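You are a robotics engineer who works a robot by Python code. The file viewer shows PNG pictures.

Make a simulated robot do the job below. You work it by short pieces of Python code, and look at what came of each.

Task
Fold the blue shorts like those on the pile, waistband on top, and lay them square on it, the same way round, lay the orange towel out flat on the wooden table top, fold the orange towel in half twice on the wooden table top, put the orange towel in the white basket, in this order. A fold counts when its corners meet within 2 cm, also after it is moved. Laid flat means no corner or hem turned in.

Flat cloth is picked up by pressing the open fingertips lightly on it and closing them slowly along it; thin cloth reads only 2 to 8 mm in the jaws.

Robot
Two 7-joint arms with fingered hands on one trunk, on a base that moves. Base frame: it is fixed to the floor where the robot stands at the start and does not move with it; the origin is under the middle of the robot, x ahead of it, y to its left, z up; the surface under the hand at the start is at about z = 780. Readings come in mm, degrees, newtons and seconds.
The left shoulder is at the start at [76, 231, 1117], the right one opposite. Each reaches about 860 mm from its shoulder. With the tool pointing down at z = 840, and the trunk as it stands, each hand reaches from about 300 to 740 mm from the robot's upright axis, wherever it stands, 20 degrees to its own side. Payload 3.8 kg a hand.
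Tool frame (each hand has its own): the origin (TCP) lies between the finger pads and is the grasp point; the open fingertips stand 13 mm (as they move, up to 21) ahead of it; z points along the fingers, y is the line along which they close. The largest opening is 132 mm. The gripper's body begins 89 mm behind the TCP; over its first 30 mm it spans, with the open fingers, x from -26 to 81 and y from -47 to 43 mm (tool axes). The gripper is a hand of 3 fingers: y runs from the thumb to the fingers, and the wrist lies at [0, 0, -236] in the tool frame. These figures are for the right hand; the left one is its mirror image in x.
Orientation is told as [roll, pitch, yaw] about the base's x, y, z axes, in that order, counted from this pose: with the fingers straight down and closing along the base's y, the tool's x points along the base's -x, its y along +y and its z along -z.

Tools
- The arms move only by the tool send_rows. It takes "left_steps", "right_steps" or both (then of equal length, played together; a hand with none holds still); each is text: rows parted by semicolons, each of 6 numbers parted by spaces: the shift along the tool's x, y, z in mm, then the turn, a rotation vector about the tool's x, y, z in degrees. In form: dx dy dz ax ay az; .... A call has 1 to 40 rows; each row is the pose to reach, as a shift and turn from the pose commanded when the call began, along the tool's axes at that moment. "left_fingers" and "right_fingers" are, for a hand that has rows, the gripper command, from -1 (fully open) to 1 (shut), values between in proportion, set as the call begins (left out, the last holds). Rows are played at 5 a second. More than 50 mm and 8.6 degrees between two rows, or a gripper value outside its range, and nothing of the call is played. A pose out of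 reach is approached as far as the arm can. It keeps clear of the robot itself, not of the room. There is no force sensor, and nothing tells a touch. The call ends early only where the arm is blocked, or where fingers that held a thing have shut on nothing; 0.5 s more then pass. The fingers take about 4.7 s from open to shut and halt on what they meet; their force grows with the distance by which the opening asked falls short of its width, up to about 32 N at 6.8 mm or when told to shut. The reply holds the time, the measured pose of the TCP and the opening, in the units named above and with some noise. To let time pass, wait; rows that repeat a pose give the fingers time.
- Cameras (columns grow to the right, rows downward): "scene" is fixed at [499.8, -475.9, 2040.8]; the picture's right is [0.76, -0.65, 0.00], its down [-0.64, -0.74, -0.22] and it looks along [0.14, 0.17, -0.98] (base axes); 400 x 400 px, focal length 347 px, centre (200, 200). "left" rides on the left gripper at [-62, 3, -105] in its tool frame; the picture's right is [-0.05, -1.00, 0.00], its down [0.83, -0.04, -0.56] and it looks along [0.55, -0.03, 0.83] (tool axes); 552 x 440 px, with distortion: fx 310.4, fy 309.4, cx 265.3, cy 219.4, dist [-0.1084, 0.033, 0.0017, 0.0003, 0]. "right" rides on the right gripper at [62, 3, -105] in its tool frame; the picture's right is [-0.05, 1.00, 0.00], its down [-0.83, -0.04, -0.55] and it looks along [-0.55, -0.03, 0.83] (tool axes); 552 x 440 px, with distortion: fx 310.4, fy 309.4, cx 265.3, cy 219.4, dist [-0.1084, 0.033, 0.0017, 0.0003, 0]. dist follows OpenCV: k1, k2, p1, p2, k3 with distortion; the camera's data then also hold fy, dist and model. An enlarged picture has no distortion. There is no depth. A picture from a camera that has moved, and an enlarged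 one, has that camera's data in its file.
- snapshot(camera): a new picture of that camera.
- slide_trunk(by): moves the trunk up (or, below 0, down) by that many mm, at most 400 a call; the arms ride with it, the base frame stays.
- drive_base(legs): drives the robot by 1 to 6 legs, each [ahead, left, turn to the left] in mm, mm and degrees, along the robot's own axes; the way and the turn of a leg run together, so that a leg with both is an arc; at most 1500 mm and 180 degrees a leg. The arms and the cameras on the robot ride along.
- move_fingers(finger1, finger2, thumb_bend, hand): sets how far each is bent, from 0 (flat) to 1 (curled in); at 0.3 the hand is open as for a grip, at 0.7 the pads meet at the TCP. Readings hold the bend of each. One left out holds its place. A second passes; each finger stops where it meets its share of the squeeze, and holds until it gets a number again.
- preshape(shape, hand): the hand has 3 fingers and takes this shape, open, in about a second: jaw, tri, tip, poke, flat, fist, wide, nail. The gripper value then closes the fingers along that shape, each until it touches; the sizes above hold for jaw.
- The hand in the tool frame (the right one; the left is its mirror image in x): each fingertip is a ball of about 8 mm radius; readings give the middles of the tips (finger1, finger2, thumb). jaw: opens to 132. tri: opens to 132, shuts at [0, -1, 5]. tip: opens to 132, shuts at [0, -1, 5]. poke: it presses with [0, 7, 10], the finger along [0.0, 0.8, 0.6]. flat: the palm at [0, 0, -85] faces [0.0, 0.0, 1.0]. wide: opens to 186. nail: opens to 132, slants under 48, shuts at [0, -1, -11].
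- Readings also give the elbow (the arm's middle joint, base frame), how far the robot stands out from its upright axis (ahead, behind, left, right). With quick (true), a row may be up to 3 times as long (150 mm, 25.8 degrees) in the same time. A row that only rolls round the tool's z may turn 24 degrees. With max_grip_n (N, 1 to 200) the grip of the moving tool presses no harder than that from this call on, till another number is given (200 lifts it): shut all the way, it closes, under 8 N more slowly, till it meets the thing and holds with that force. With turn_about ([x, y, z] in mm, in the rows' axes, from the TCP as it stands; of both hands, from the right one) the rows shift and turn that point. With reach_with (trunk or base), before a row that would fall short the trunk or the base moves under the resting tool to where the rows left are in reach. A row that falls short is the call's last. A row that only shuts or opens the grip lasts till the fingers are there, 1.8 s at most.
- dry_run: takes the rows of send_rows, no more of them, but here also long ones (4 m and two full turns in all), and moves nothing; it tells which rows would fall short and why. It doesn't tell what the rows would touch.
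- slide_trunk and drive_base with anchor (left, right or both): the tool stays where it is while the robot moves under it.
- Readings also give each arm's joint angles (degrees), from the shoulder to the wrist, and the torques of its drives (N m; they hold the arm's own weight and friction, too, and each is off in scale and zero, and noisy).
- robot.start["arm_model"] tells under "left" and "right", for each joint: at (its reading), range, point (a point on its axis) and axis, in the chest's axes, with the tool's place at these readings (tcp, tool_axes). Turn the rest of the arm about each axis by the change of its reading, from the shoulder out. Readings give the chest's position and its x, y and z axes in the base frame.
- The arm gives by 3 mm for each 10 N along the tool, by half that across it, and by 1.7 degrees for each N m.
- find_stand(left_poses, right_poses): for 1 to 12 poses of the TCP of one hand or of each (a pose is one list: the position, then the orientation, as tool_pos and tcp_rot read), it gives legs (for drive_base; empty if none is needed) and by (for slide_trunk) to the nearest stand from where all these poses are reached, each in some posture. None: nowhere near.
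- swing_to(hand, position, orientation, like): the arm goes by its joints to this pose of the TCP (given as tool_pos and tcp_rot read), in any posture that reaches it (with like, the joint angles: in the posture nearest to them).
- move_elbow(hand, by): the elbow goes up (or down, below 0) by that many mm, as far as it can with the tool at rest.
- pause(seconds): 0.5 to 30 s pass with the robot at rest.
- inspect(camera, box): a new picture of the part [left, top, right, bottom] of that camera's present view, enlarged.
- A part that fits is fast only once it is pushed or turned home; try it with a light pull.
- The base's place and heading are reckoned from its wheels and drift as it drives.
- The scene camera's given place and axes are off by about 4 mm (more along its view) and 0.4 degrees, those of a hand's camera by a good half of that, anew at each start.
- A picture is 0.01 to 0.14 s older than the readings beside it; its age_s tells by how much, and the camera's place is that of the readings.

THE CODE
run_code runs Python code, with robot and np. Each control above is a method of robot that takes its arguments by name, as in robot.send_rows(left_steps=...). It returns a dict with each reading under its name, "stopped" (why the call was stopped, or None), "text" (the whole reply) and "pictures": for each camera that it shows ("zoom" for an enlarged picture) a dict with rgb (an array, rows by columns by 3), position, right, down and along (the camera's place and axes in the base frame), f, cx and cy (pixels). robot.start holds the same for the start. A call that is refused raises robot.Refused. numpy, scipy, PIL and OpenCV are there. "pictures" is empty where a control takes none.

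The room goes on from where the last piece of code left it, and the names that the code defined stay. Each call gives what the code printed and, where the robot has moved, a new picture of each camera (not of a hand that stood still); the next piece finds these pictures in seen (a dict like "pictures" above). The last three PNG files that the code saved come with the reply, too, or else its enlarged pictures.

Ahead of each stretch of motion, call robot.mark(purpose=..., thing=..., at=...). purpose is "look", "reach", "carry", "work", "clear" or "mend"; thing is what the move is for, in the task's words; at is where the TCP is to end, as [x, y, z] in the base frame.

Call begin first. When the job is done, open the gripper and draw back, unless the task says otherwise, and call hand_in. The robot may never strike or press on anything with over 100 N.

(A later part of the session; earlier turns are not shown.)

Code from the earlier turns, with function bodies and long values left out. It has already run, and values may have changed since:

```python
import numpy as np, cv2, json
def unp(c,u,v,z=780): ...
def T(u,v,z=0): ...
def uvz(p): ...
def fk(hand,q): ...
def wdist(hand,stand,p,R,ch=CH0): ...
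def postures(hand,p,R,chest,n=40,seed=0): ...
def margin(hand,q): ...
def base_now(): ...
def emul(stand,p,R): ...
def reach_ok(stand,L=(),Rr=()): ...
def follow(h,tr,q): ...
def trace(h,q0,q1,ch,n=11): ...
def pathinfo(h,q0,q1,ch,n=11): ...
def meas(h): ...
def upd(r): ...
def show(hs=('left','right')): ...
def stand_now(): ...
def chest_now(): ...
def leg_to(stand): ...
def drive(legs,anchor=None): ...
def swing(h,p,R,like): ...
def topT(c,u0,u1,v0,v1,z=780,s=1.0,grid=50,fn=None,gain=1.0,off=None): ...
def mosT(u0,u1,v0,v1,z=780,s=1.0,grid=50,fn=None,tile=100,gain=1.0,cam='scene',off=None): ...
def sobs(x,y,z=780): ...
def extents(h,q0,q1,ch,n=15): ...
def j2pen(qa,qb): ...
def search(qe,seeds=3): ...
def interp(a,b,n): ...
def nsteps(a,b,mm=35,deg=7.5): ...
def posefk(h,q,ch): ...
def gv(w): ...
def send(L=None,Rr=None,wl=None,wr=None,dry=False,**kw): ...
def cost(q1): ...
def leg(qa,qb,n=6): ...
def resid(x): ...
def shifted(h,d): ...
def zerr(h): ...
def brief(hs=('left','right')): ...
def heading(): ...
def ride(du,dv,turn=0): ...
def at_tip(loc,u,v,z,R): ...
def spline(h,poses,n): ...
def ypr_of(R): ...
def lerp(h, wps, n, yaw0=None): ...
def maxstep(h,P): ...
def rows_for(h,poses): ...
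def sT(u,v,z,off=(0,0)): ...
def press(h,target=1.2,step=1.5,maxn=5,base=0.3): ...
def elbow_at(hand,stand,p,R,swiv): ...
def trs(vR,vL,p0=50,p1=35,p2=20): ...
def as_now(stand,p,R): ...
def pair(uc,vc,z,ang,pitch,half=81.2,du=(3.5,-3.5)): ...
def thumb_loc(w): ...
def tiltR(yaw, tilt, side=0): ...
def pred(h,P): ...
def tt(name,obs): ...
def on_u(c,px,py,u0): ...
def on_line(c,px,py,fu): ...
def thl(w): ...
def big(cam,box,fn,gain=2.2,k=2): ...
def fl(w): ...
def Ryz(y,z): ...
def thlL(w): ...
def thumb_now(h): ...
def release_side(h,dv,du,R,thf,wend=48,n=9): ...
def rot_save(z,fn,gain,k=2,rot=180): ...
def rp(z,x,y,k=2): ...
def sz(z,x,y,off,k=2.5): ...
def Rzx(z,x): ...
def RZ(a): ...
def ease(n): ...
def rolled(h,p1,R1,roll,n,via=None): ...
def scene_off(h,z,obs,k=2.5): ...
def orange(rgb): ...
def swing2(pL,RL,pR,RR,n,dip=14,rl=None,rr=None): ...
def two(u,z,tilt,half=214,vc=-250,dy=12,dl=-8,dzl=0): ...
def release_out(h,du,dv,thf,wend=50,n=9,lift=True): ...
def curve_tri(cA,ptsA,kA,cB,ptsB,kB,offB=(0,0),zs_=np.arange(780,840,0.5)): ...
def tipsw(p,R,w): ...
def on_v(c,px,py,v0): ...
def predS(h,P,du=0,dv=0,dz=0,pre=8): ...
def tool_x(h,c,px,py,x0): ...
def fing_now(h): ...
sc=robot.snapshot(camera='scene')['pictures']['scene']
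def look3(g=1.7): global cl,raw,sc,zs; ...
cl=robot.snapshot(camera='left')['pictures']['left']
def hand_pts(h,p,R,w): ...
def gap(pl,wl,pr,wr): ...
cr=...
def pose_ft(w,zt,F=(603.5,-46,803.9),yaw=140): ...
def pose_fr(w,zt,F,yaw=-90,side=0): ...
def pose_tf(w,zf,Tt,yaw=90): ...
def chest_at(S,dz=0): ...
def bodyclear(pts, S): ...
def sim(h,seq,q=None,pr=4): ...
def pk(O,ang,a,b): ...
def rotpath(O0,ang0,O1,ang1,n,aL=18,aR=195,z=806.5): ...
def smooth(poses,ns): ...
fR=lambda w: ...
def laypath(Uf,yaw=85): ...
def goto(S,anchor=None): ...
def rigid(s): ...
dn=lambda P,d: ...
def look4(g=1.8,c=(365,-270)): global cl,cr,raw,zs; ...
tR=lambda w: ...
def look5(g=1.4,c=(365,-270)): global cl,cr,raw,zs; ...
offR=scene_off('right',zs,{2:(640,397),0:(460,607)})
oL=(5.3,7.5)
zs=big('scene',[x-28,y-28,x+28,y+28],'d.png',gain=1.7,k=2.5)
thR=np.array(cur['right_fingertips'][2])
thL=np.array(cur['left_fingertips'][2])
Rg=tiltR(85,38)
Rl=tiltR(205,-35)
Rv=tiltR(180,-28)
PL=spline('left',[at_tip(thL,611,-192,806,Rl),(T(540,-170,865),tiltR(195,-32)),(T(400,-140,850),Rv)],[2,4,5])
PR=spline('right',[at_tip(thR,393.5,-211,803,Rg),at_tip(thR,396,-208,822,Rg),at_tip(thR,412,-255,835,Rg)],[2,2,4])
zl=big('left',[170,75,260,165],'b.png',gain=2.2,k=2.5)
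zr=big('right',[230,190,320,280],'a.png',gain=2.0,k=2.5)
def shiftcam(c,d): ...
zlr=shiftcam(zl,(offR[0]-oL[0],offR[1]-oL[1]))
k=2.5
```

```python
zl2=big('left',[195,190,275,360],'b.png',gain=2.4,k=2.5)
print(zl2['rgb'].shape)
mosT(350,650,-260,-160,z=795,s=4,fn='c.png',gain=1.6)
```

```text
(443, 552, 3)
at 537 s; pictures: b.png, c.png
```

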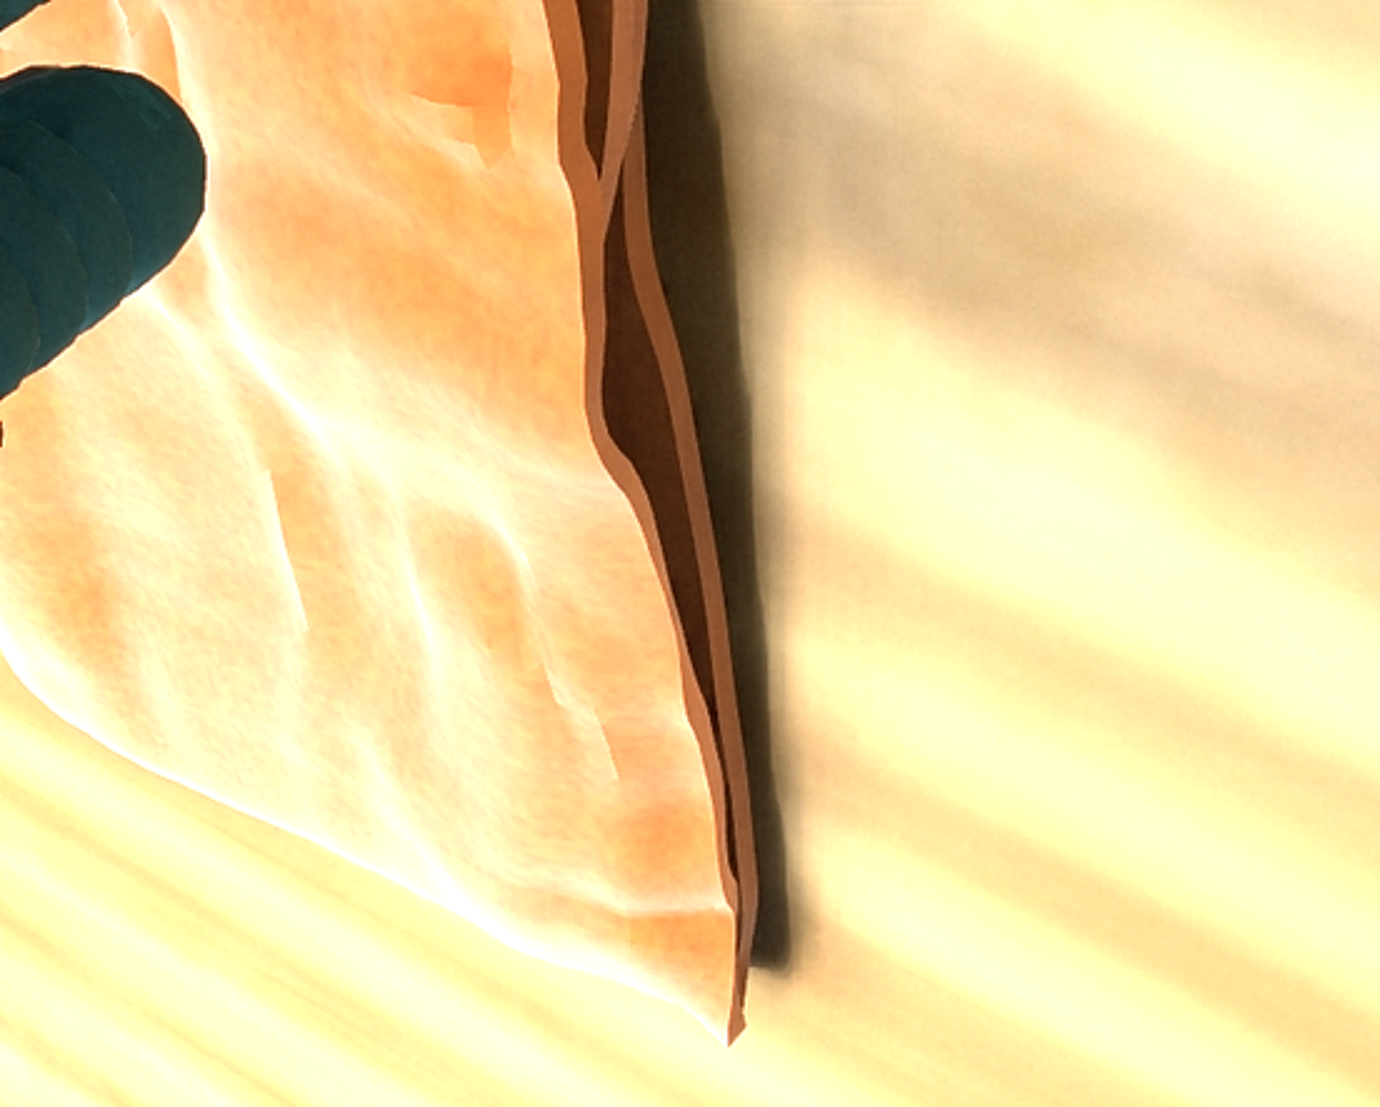

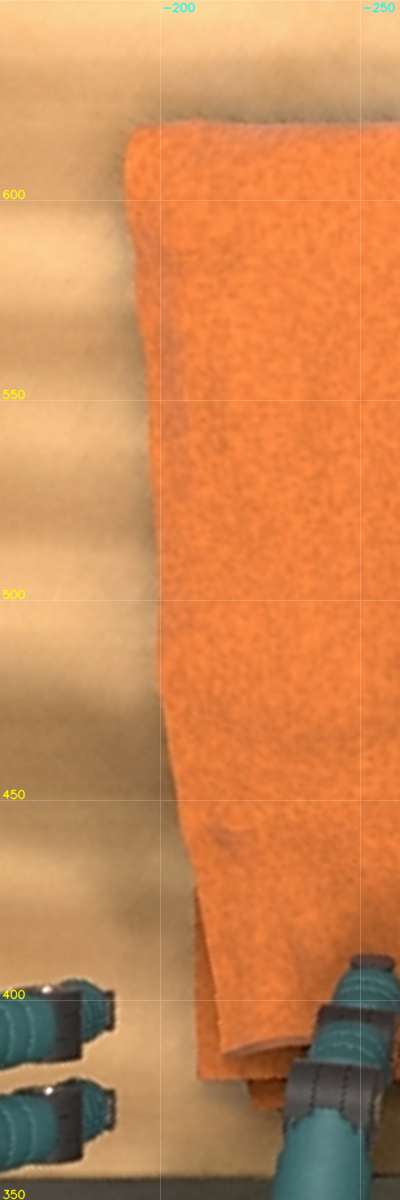

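```python
k=2.5
print('cam',uvz(zl2['position']).round())
for (x,y) in [(624,150),(627,250),(660,370),(683,470),(705,620),(725,780)]:
    print('L1 top edge',[uvz(unp(zl2,x/k,y/k,z)).round(1).tolist() for z in (783.5,786)])
for (x,y) in [(560,150),(582,290),(585,400),(600,460),(640,540),(682,680),(712,780)]:
    print('L4 top edge',[uvz(unp(zl2,x/k,y/k,z)).round(1).tolist() for z in (792,798,804)])
print(uvz(sc['position']).round())
```

```text
cam [337. -95. 945.]
L1 top edge [[465.8, -208.3, 783.5], [463.8, -206.5, 786.0]]
L1 top edge [[480.5, -208.3, 783.5], [478.2, -206.5, 786.0]]
L1 top edge [[497.5, -203.7, 783.5], [495.1, -202.1, 786.0]]
L1 top edge [[513.0, -200.4, 783.5], [510.3, -198.8, 786.0]]
L1 top edge [[539.0, -197.1, 783.5], [535.9, -195.5, 786.0]]
L1 top edge [[570.4, -193.7, 783.5], [566.8, -192.1, 786.0]]
L4 top edge [[462.1, -211.2, 792.0], [457.2, -206.7, 798.0], [452.3, -202.1, 804.0]]
L4 top edge [[481.4, -209.0, 792.0], [475.8, -204.5, 798.0], [470.1, -200.1, 804.0]]
L4 top edge [[498.8, -209.3, 792.0], [492.5, -204.8, 798.0], [486.1, -200.3, 804.0]]
L4 top edge [[507.9, -207.4, 792.0], [501.2, -203.0, 798.0], [494.5, -198.6, 804.0]]
L4 top edge [[519.0, -201.6, 792.0], [511.9, -197.4, 798.0], [504.7, -193.2, 804.0]]
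L4 top edge [[541.9, -195.3, 792.0], [533.8, -191.4, 798.0], [525.8, -187.5, 804.0]]
L4 top edge [[559.4, -190.6, 792.0], [550.7, -186.8, 798.0], [542.0, -183.1, 804.0]]
[ 550. -416. 2041.]
at 537 s; pictures: none, as the robot has not moved
```

```python
Rw=tiltR(190,-52)
PL=spline('left',[at_tip(thL,470,-135,808,tiltR(186,-43)),at_tip(thL,514,-172,793,Rw),at_tip(thL,515,-188,792,Rw),at_tip(thL,515,-205,792,Rw)],[3,3,2,3])
PR=spline('right',[at_tip(thR,406,-215,825,Rg),at_tip(thR,404,-208,810,Rg),at_tip(thR,404.5,-210,795,Rg)],[4,3,4])
r=send(L=PL,Rr=PR,dry=True)
print([uvz(p+R@thL).round().tolist() for p,R in PL])
```

```text
every row is in reach
left fingertips at the last pose, as now bent (base frame): [[481.0, -331.0, 879.0], [505.0, -330.0, 879.0], [489.0, -263.0, 794.0]]
right fingertips at the last pose, as now bent (base frame): [[314.0, -254.0, 746.0], [319.0, -230.0, 746.0], [379.0, -255.0, 796.0]]
[[427.0, -107.0, 817.0], [450.0, -121.0, 812.0], [470.0, -135.0, 808.0], [489.0, -148.0, 803.0], [506.0, -160.0, 797.0], [514.0, -172.0, 793.0], [515.0, -181.0, 792.0], [515.0, -188.0, 792.0], [515.0, -194.0, 792.0], [515.0, -200.0, 792.0], [515.0, -205.0, 792.0]]
at 537 s; pictures: scene
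```

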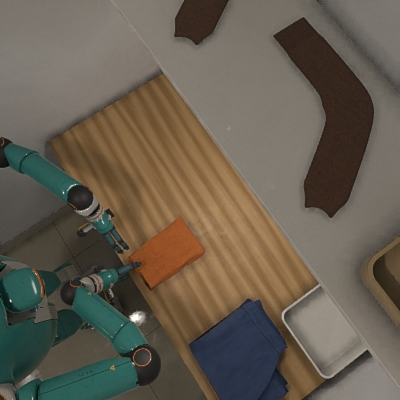

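```python
print([np.round(gap(a,91,b,64)) if np.isscalar(gap(a,91,b,64)) else gap(a,91,b,64) for a,b in zip(PL,PR)])
robot.mark(purpose='mend',thing='orange towel',at=[float(x) for x in PL[-1][0]])
r=send(L=PL,Rr=PR);show()
look5(1.4,(450,-230))
```

```text
[np.float64(24.0), np.float64(23.0), np.float64(41.0), np.float64(62.0), np.float64(76.0), np.float64(71.0), np.float64(67.0), np.float64(64.0), np.float64(63.0), np.float64(62.0), np.float64(63.0)]
t 539.8 stopped None base [-17.6, -161.7, -6.5] chest [-34.1, -161.8, 1183.7]
left uvz [ 520.8 -236.1  839.9] err [ 0.4 -0.6  2.3] 0.1 w 91.9 q [54.0, 26.0, -48.0, 76.0, 84.0, -49.0, -45.0] elb [272. 153. 996.]
   tips [[-12.0, 53.7, 5.4], [11.5, 54.4, 5.3], [-0.2, -55.1, 3.8]] tq [15.26, 1.83, 4.92, 5.86, 0.52, 0.58, 0.04]
right uvz [ 370.1 -207.1  775.2] err [ 0.4 -0.3  2.6] 0.4 w 65.0 q [73.0, 27.0, -102.0, 118.0, 22.0, -93.0, -56.0] elb [ 319. -458. 1066.]
   tips [[12.0, 39.4, 5.0], [-12.2, 40.3, 4.6], [0.0, -41.9, 4.0]] tq [12.79, 2.4, 3.93, 1.64, -0.1, -0.04, -0.04]
at 540 s; pictures: scene, right, left, a.png, b.png, c.png
```

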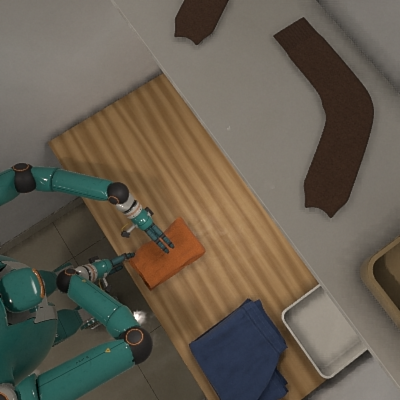

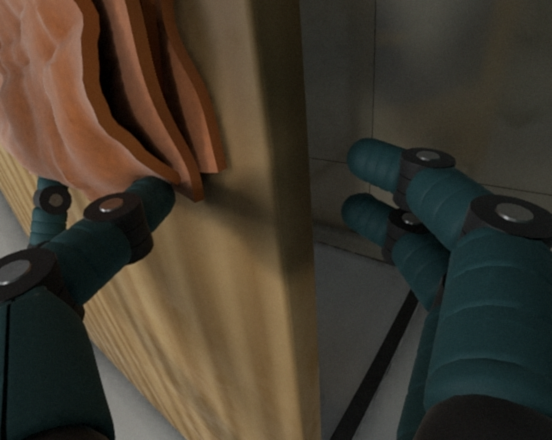

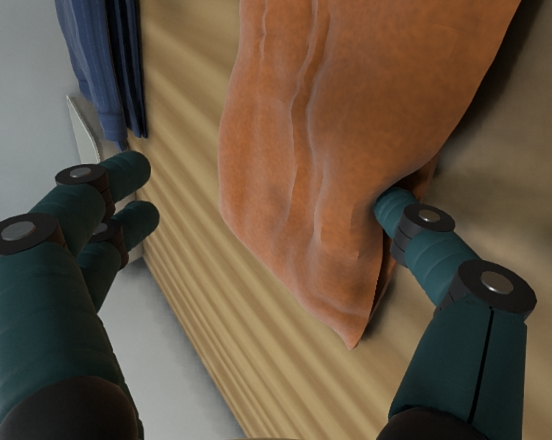

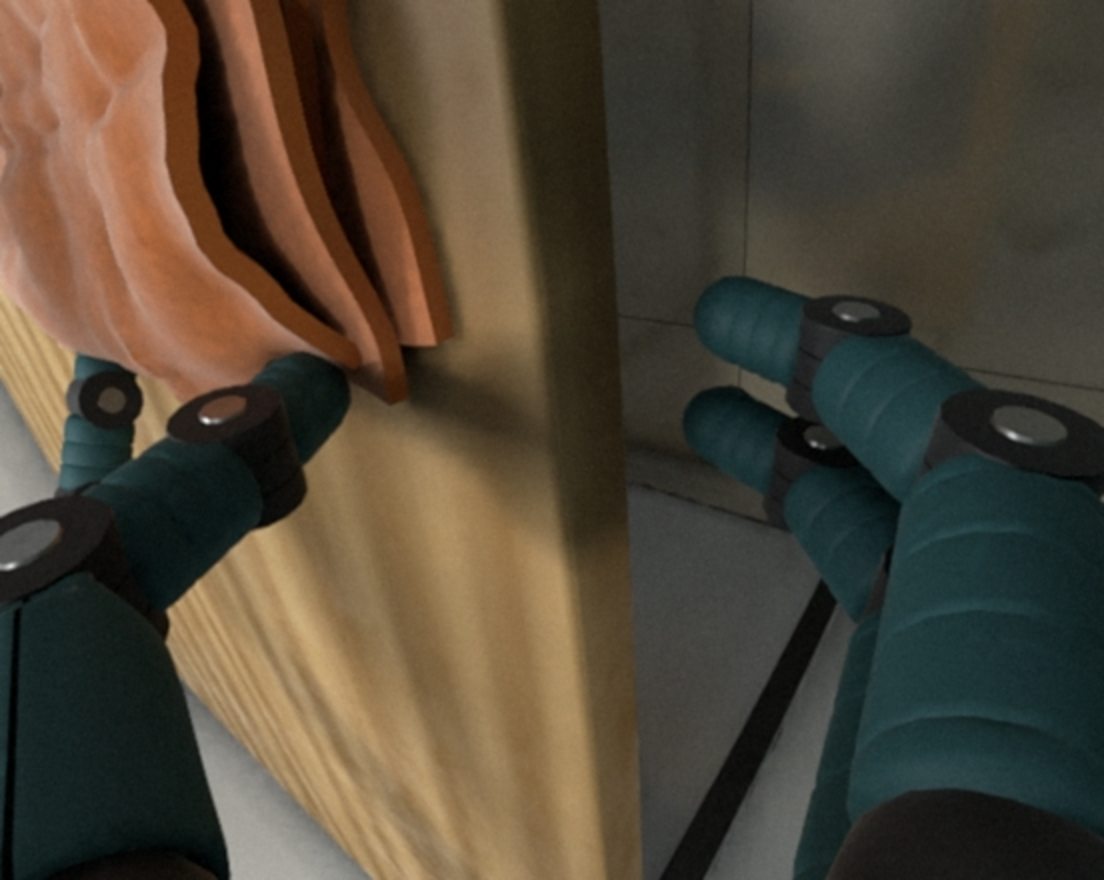

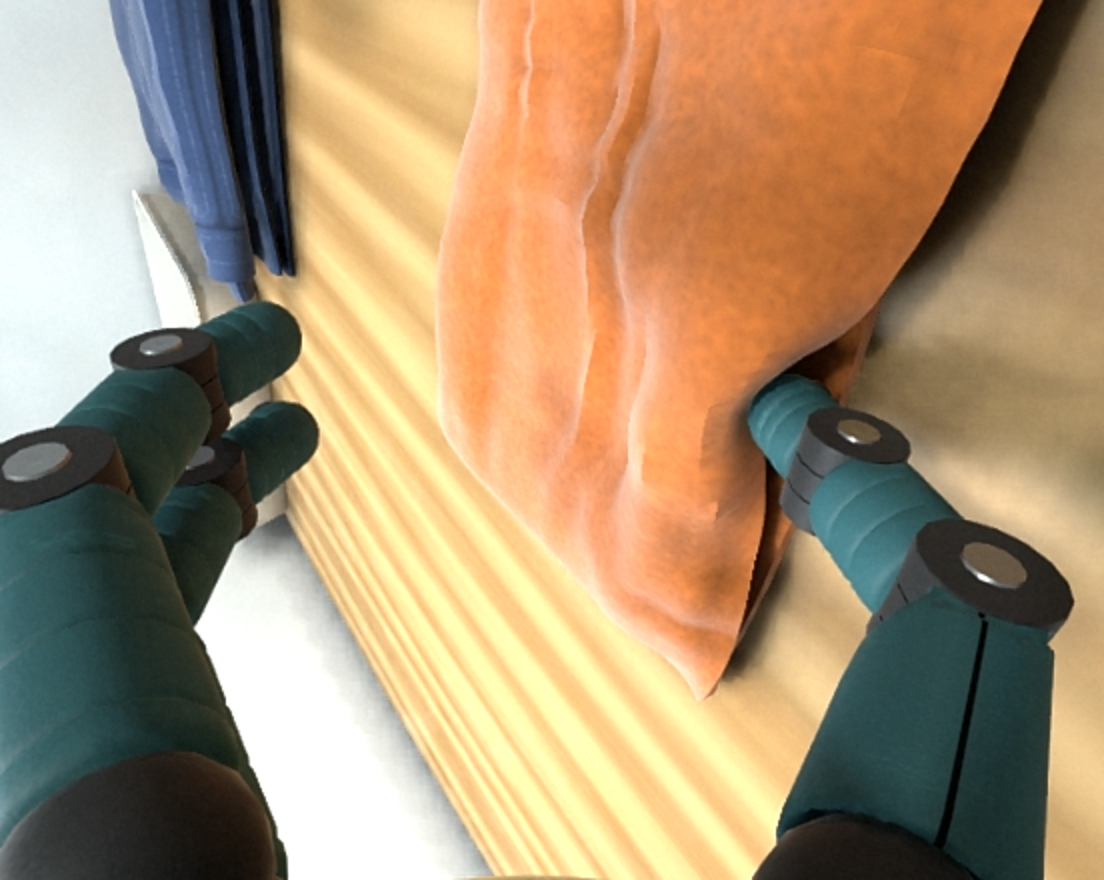

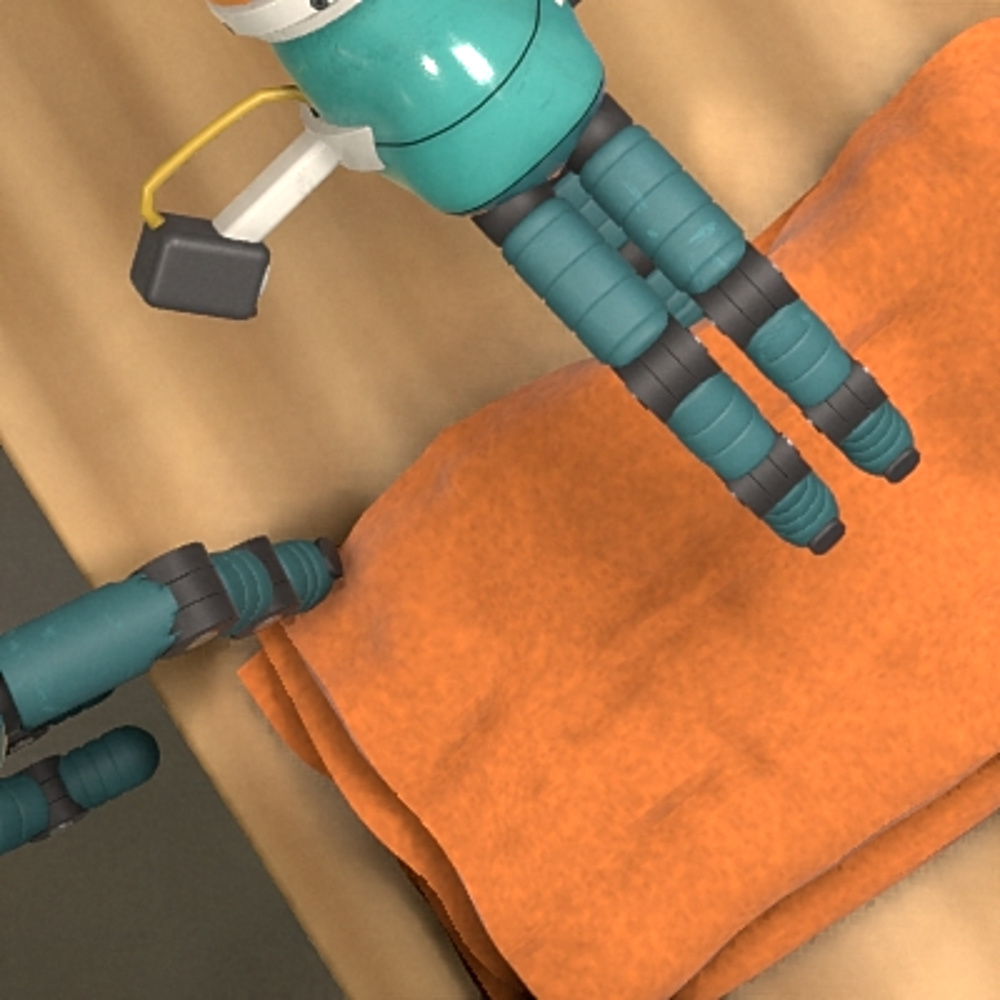

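```python
print([uvz(unp(cl,x/2,y/2,784)).round(1).tolist() for x,y in [(866,340),(845,400),(785,540)]])
PL=[at_tip(thL,515,-205,789,Rw),at_tip(thL,515,-205,786,Rw),at_tip(thL,515.5,-205,784,Rw)]+[at_tip(thL,515.5+d,-205+d*0.2,784,Rw) for d in (4,8,12,15)]
robot.mark(purpose='mend',thing='orange towel',at=[float(x) for x in PL[-1][0]])
r=send(L=PL);show()
look5(1.4,(450,-230))
```

```text
[[498.6, -203.6, 784.0], [512.2, -201.1, 784.0], [553.0, -195.6, 784.0]]
t 541.7 stopped None base [-17.6, -161.7, -6.5] chest [-34.4, -161.8, 1183.7]
left uvz [ 535.7 -233.1  832.2] err [-0.1 -0.6  2.6] 0.1 w 91.1 q [55.0, 24.0, -47.0, 70.0, 87.0, -50.0, -49.0] elb [275. 142. 998.]
   tips [[-12.0, 53.7, 5.4], [11.5, 54.4, 5.3], [-0.2, -53.8, 4.1]] tq [14.95, 3.36, 4.31, 4.08, -0.42, 0.5, -0.04]
right uvz [ 370.4 -207.1  774.3] err [ 0.7 -0.2  1.7] 0.5 w 63.4 q [72.0, 27.0, -102.0, 118.0, 22.0, -93.0, -56.0] elb [ 319. -458. 1066.]
   tips [[12.0, 39.4, 5.0], [-12.2, 40.3, 4.6], [0.9, -40.5, 3.7]] tq [12.88, 2.2, 3.95, 2.02, 0.09, 0.0, -0.02]
at 542 s; pictures: scene, left, a.png, b.png, c.png
```

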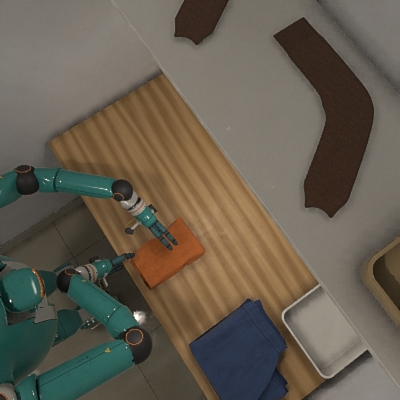

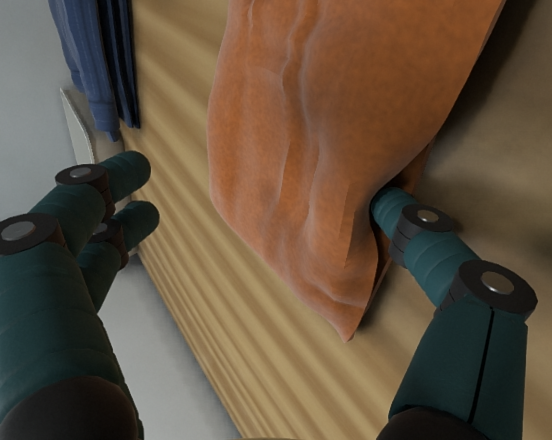

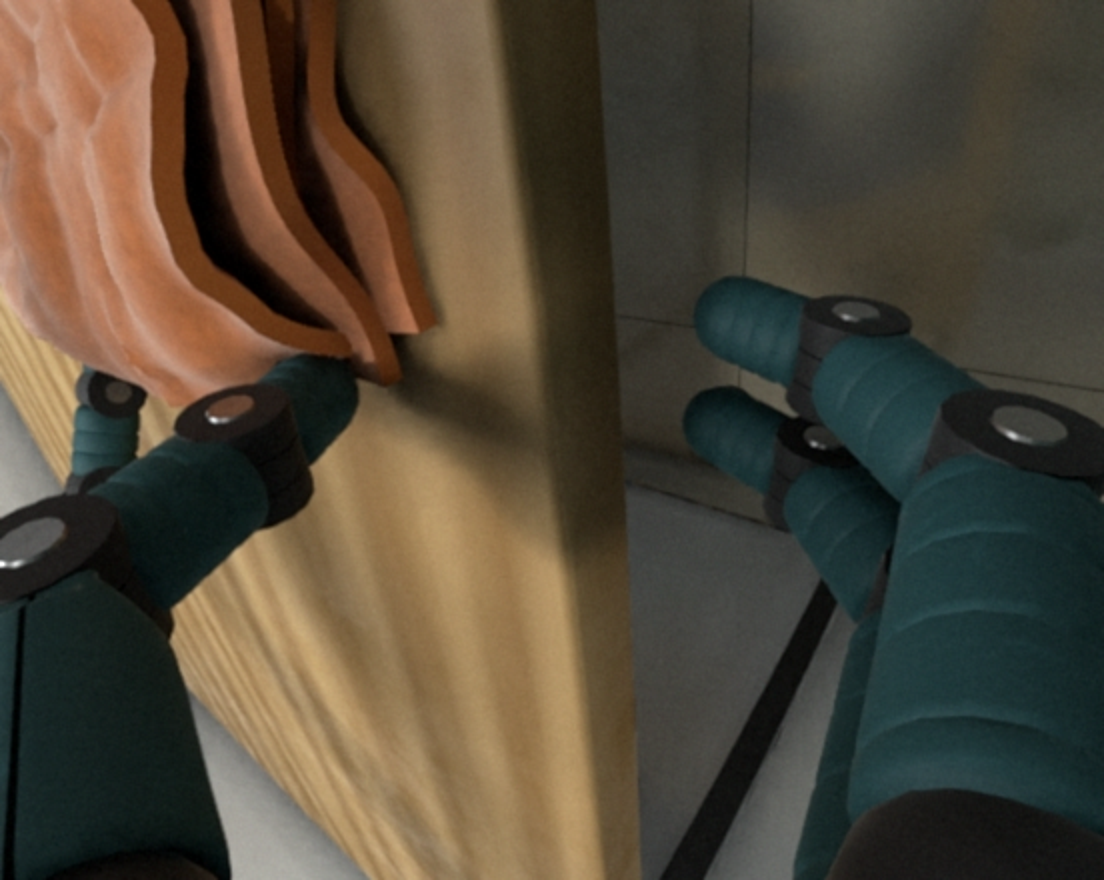

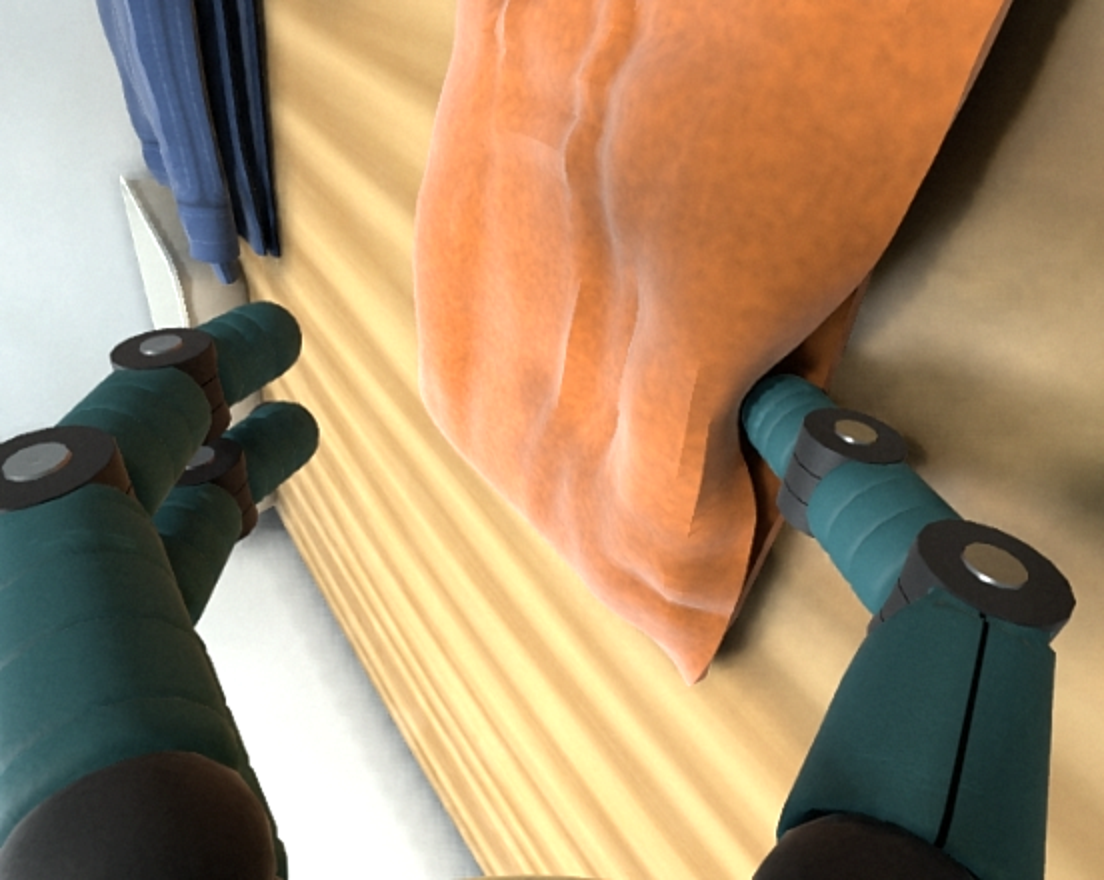

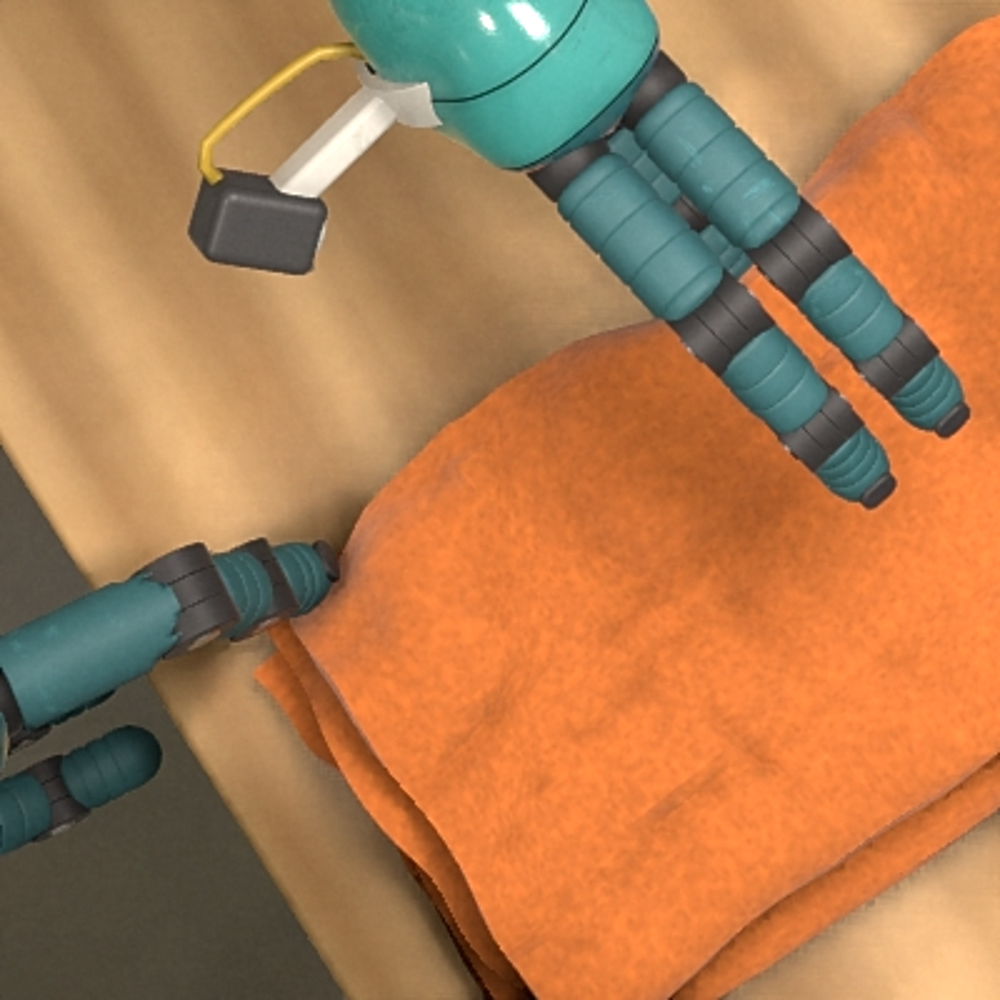

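```python
print('closed',uvz(unp(cl,695/2,683/2,792)).round(1))
tt('L1',[(cr,419/2,333/2),sz(zs,254,674,offR)])
print([uvz(unp(cl,x/2,y/2,784)).round(1).tolist() for x,y in [(866,285),(833,385),(780,535)]])
zl2=big('left',[340,120,460,300],'b.png',gain=2.6,k=2.5)
zr=big('right',[110,110,250,250],'a.png',gain=2.0,k=2.5)
mosT(340,660,-400,-150,z=795,s=3,fn='c.png',gain=1.5)
```

```text
closed [ 616.2 -186.7  792. ]
L1 [ 381.5 -225.   789.4] [1.3 1.3]
[[501.1, -203.2, 784.0], [521.5, -199.4, 784.0], [560.8, -192.2, 784.0]]
at 542 s; pictures: b.png, a.png, c.png
```

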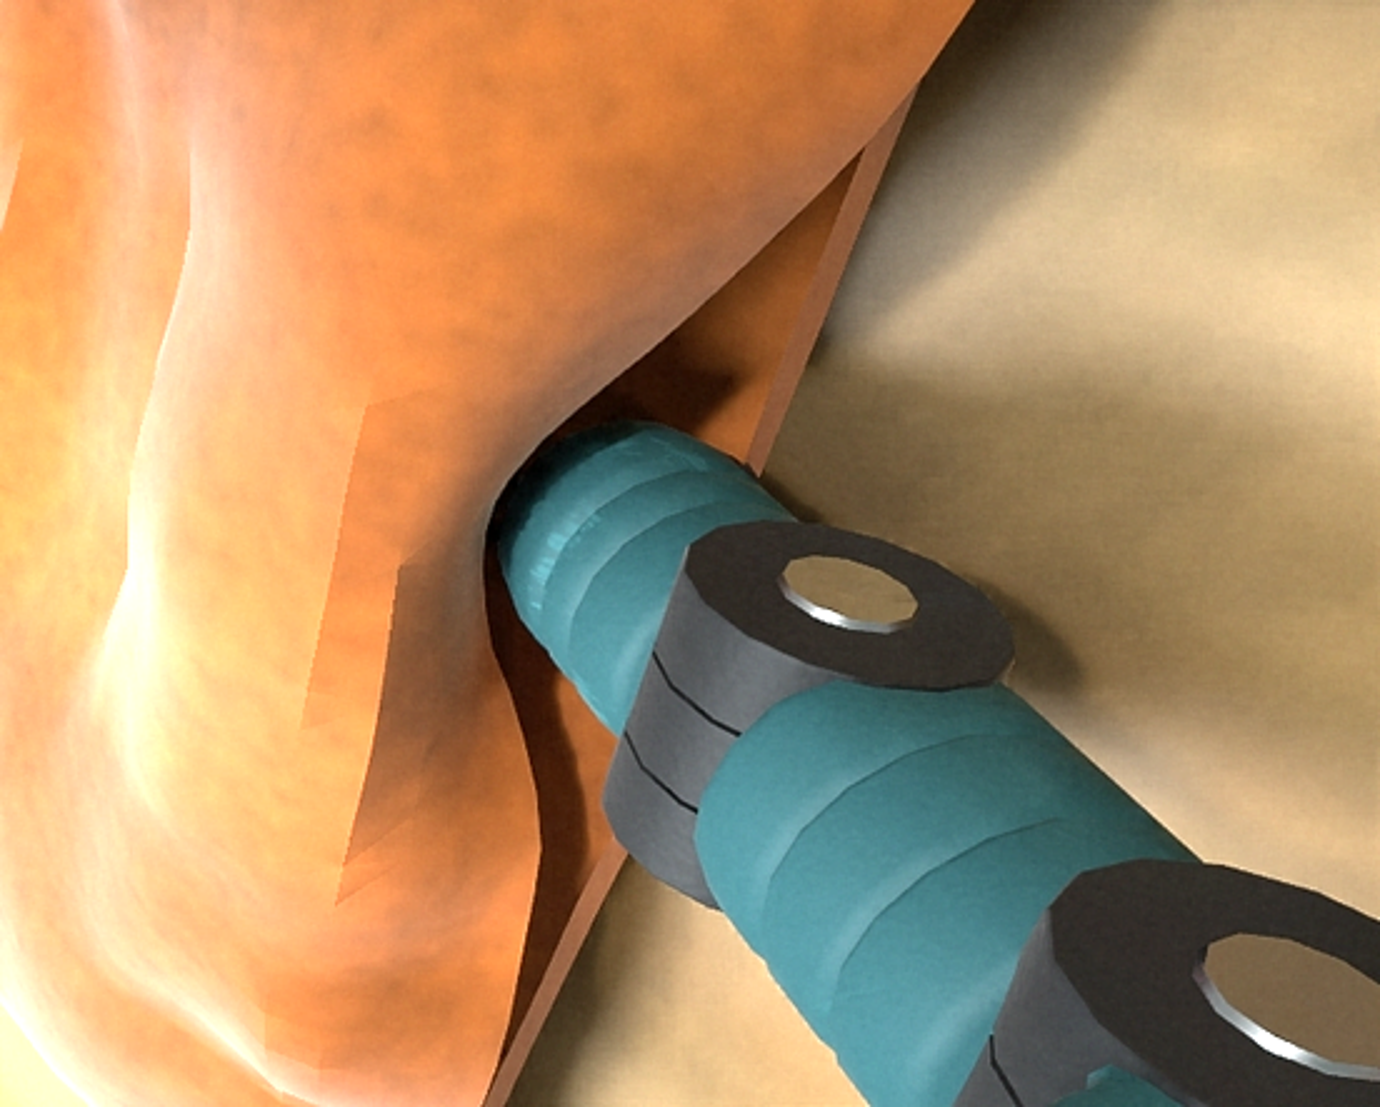

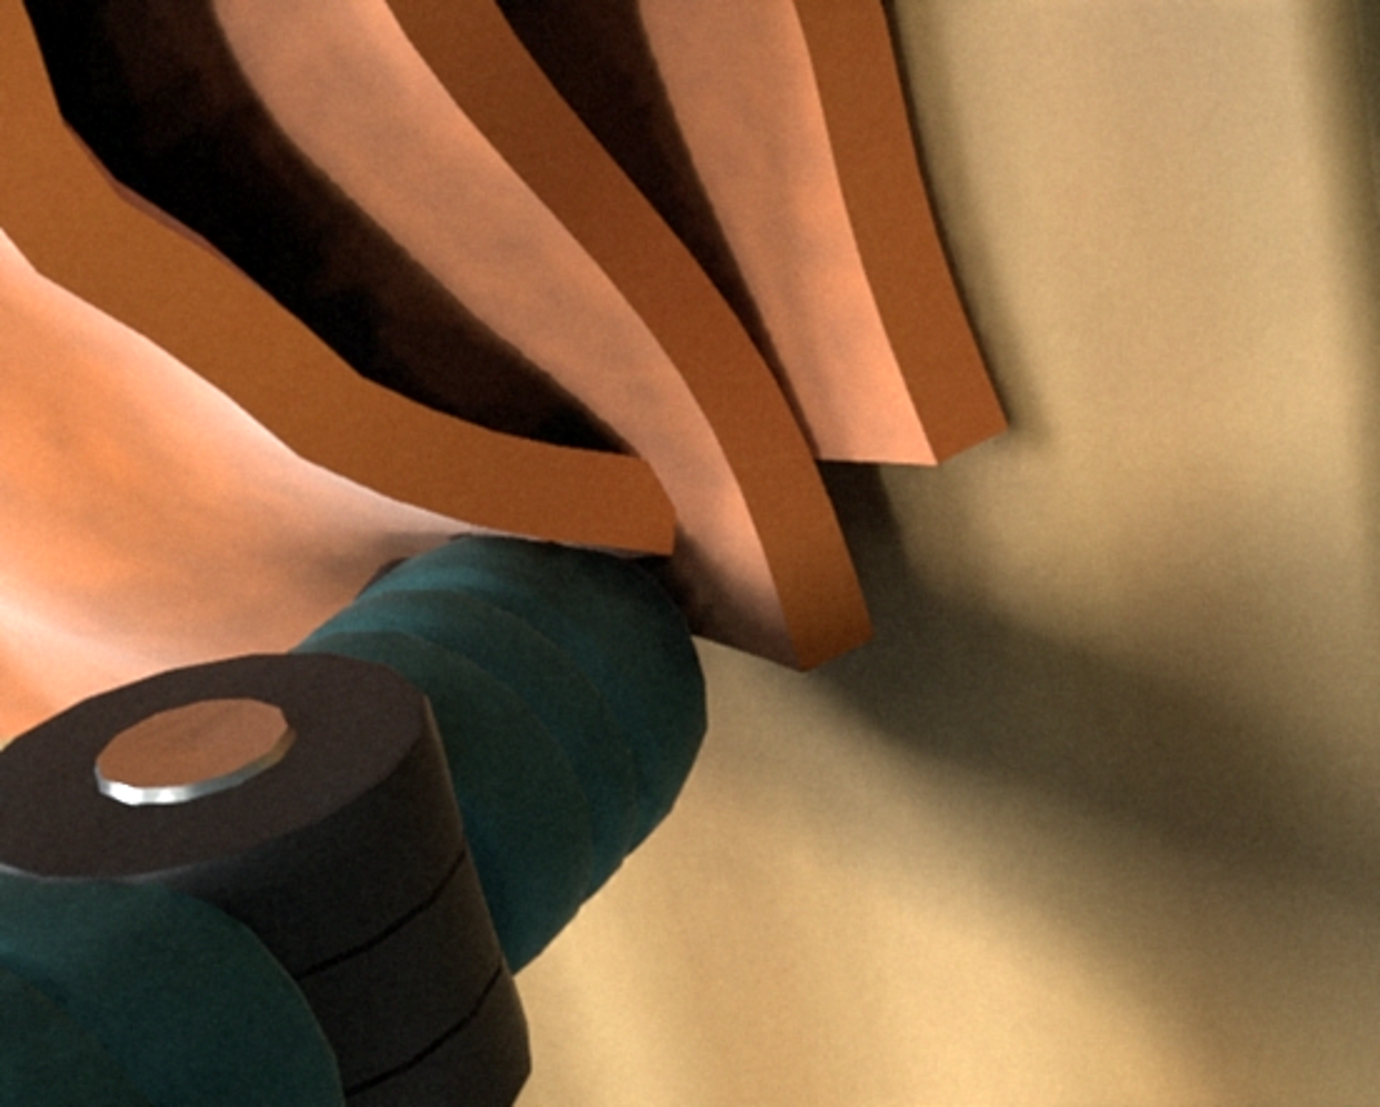

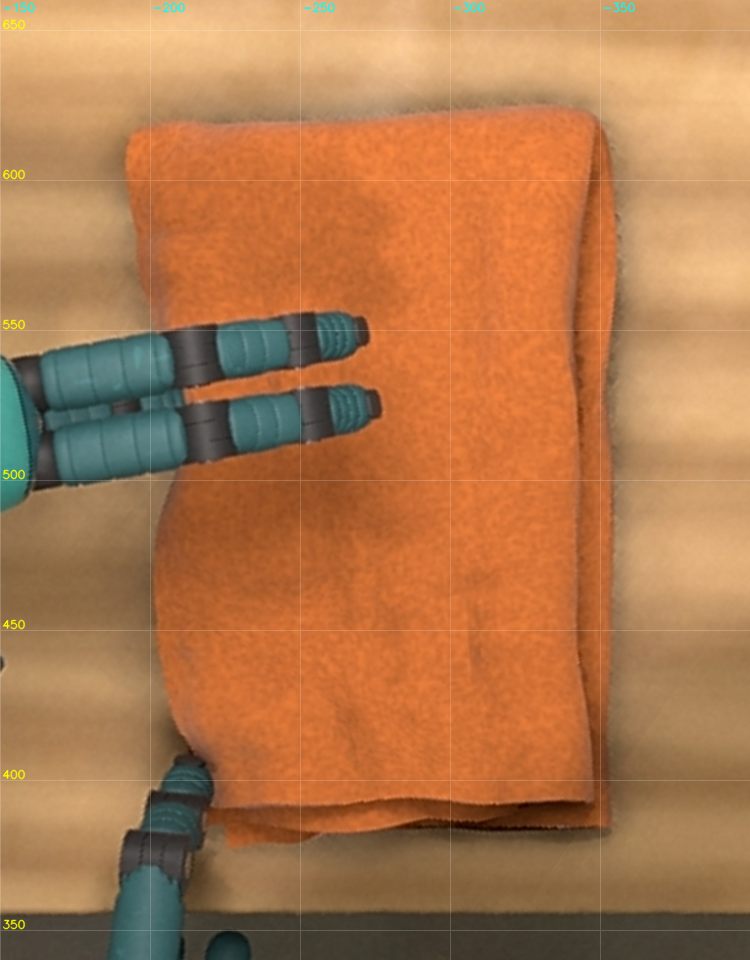

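```python
PL=[at_tip(thL,530.5,-203,781,Rw),at_tip(thL,530.5,-203,778.5,Rw)]+[at_tip(thL,530.5+d,-203+d*0.2,778.5,Rw) for d in (3,6,9,11)]
PR=[at_tip(thR,404.5,-210.5,793.5,Rg)]*len(PL)
robot.mark(purpose='mend',thing='orange towel',at=[float(x) for x in PL[-1][0]])
r=send(L=PL,Rr=PR);show()
look5(1.4,(450,-230))
```

```text
t 543.4 stopped None base [-17.6, -161.8, -6.5] chest [-35.2, -161.9, 1183.5]
left uvz [ 546.  -234.   831.1] err [-0.9 -2.7  7. ] 0.1 w 91.2 q [56.0, 23.0, -46.0, 67.0, 88.0, -51.0, -52.0] elb [ 280.  133. 1001.]
   tips [[-12.0, 53.7, 5.4], [11.5, 54.4, 5.3], [-0.1, -53.8, 4.8]] tq [11.72, 4.23, 2.66, 1.07, -1.34, 0.07, -0.24]
right uvz [ 369.7 -207.4  773.3] err [-0.  -0.   2.2] 0.4 w 63.8 q [72.0, 27.0, -102.0, 118.0, 22.0, -93.0, -56.0] elb [ 318. -458. 1065.]
   tips [[12.0, 39.4, 5.0], [-12.2, 40.3, 4.6], [0.0, -40.8, 4.2]] tq [13.71, 2.32, 4.12, 1.97, -0.13, -0.09, -0.01]
at 543 s; pictures: scene, left, a.png, b.png, c.png
```

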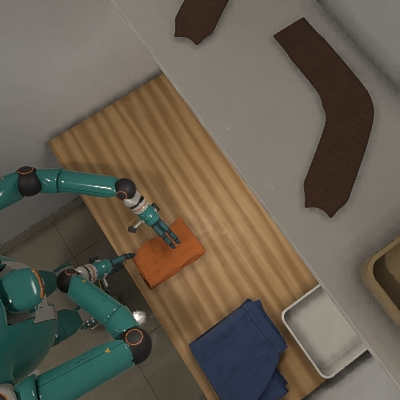

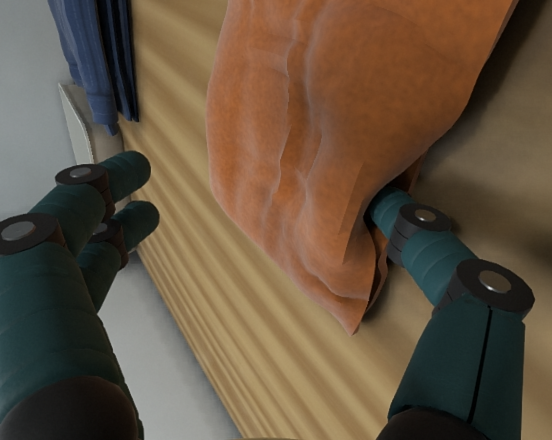

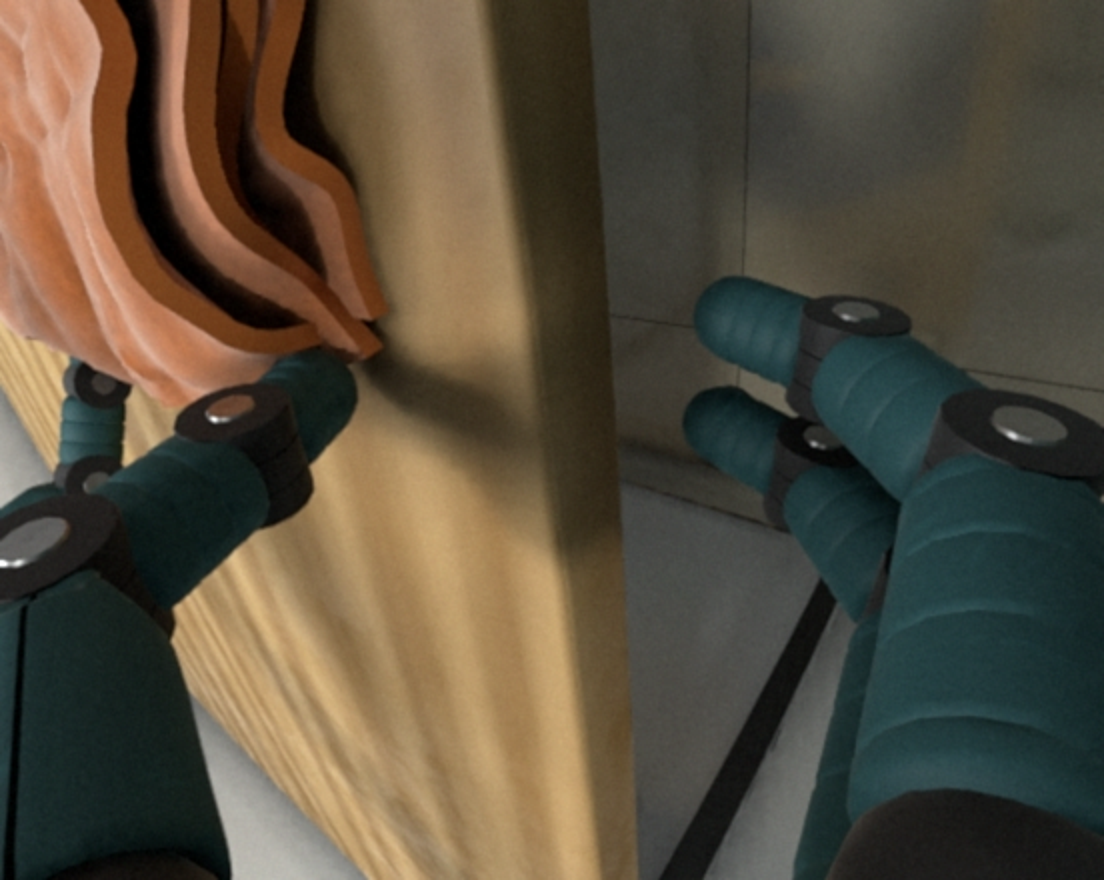

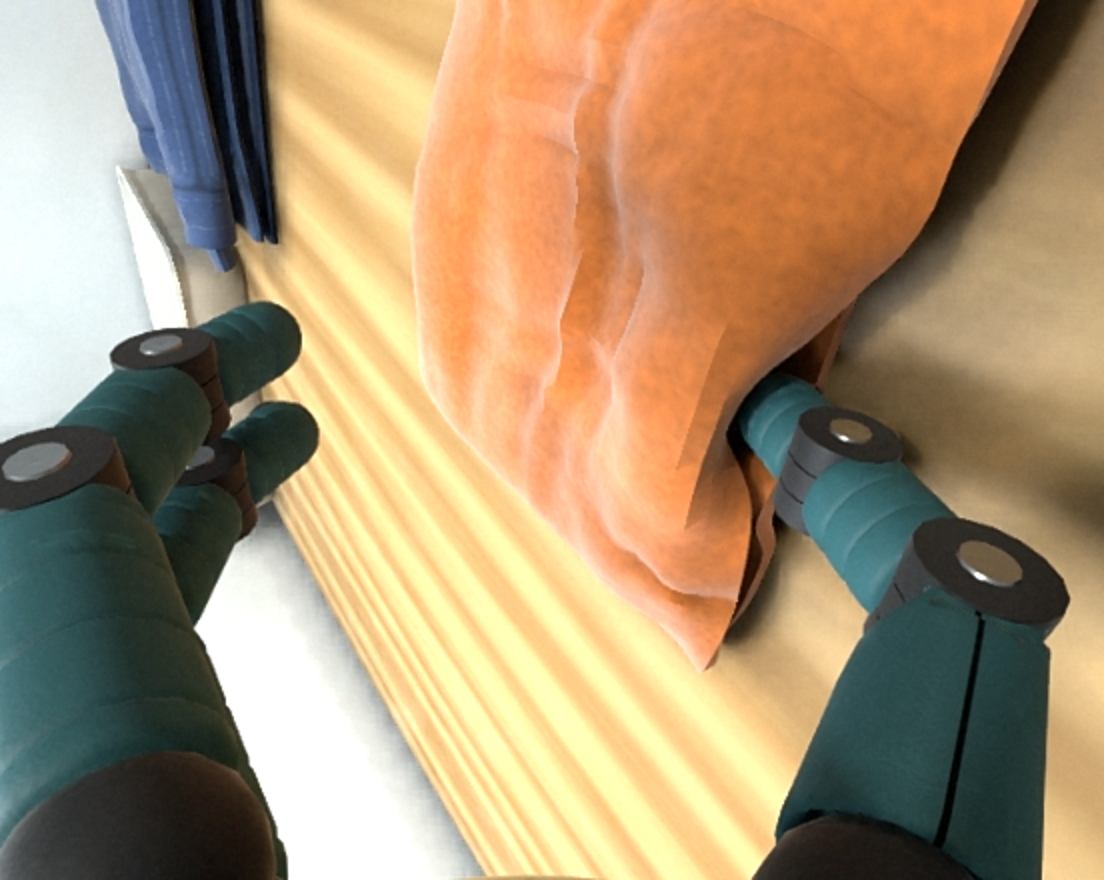

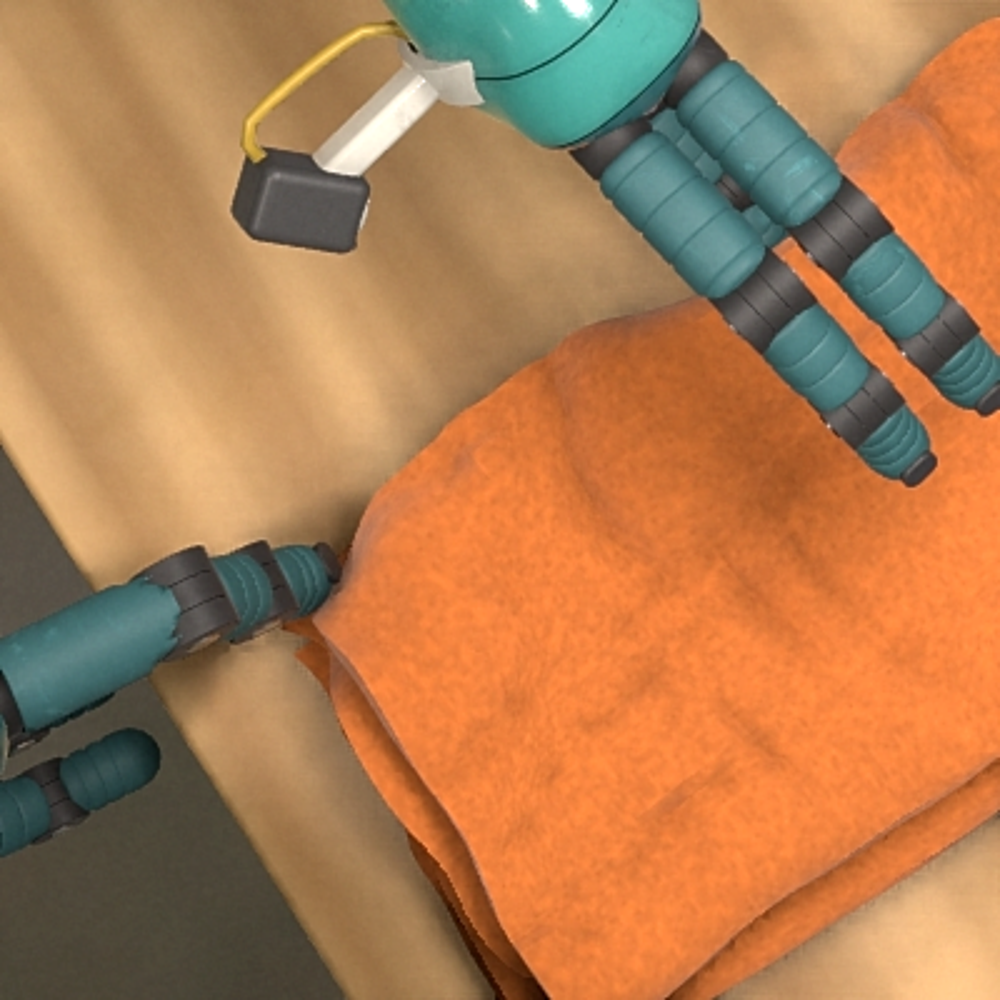

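```python
tt('L1',[(cr,367/2,322/2),sz(zs,295,655,offR)])
tt('L3',[(cr,363/2,361/2),sz(zs,285,627,offR)])
tt('L4',[(cr,320/2,345/2),sz(zs,313,620,offR)])
zr=big('right',[110,110,230,230],'a.png',gain=2.0,k=2.5)
zz=big('scene',[126,248,146,268],'b.png',gain=1.7,k=2.5)
mosT(340,660,-400,-150,z=795,s=3,fn='c.png',gain=1.5)
```

```text
L1 [ 392.2 -227.   790.8] [1.3 1.3]
L3 [ 394.  -219.9  792.6] [1. 1.]
L4 [ 401.  -223.3  796.5] [1.3 1.3]
at 543 s; pictures: a.png, b.png, c.png
```

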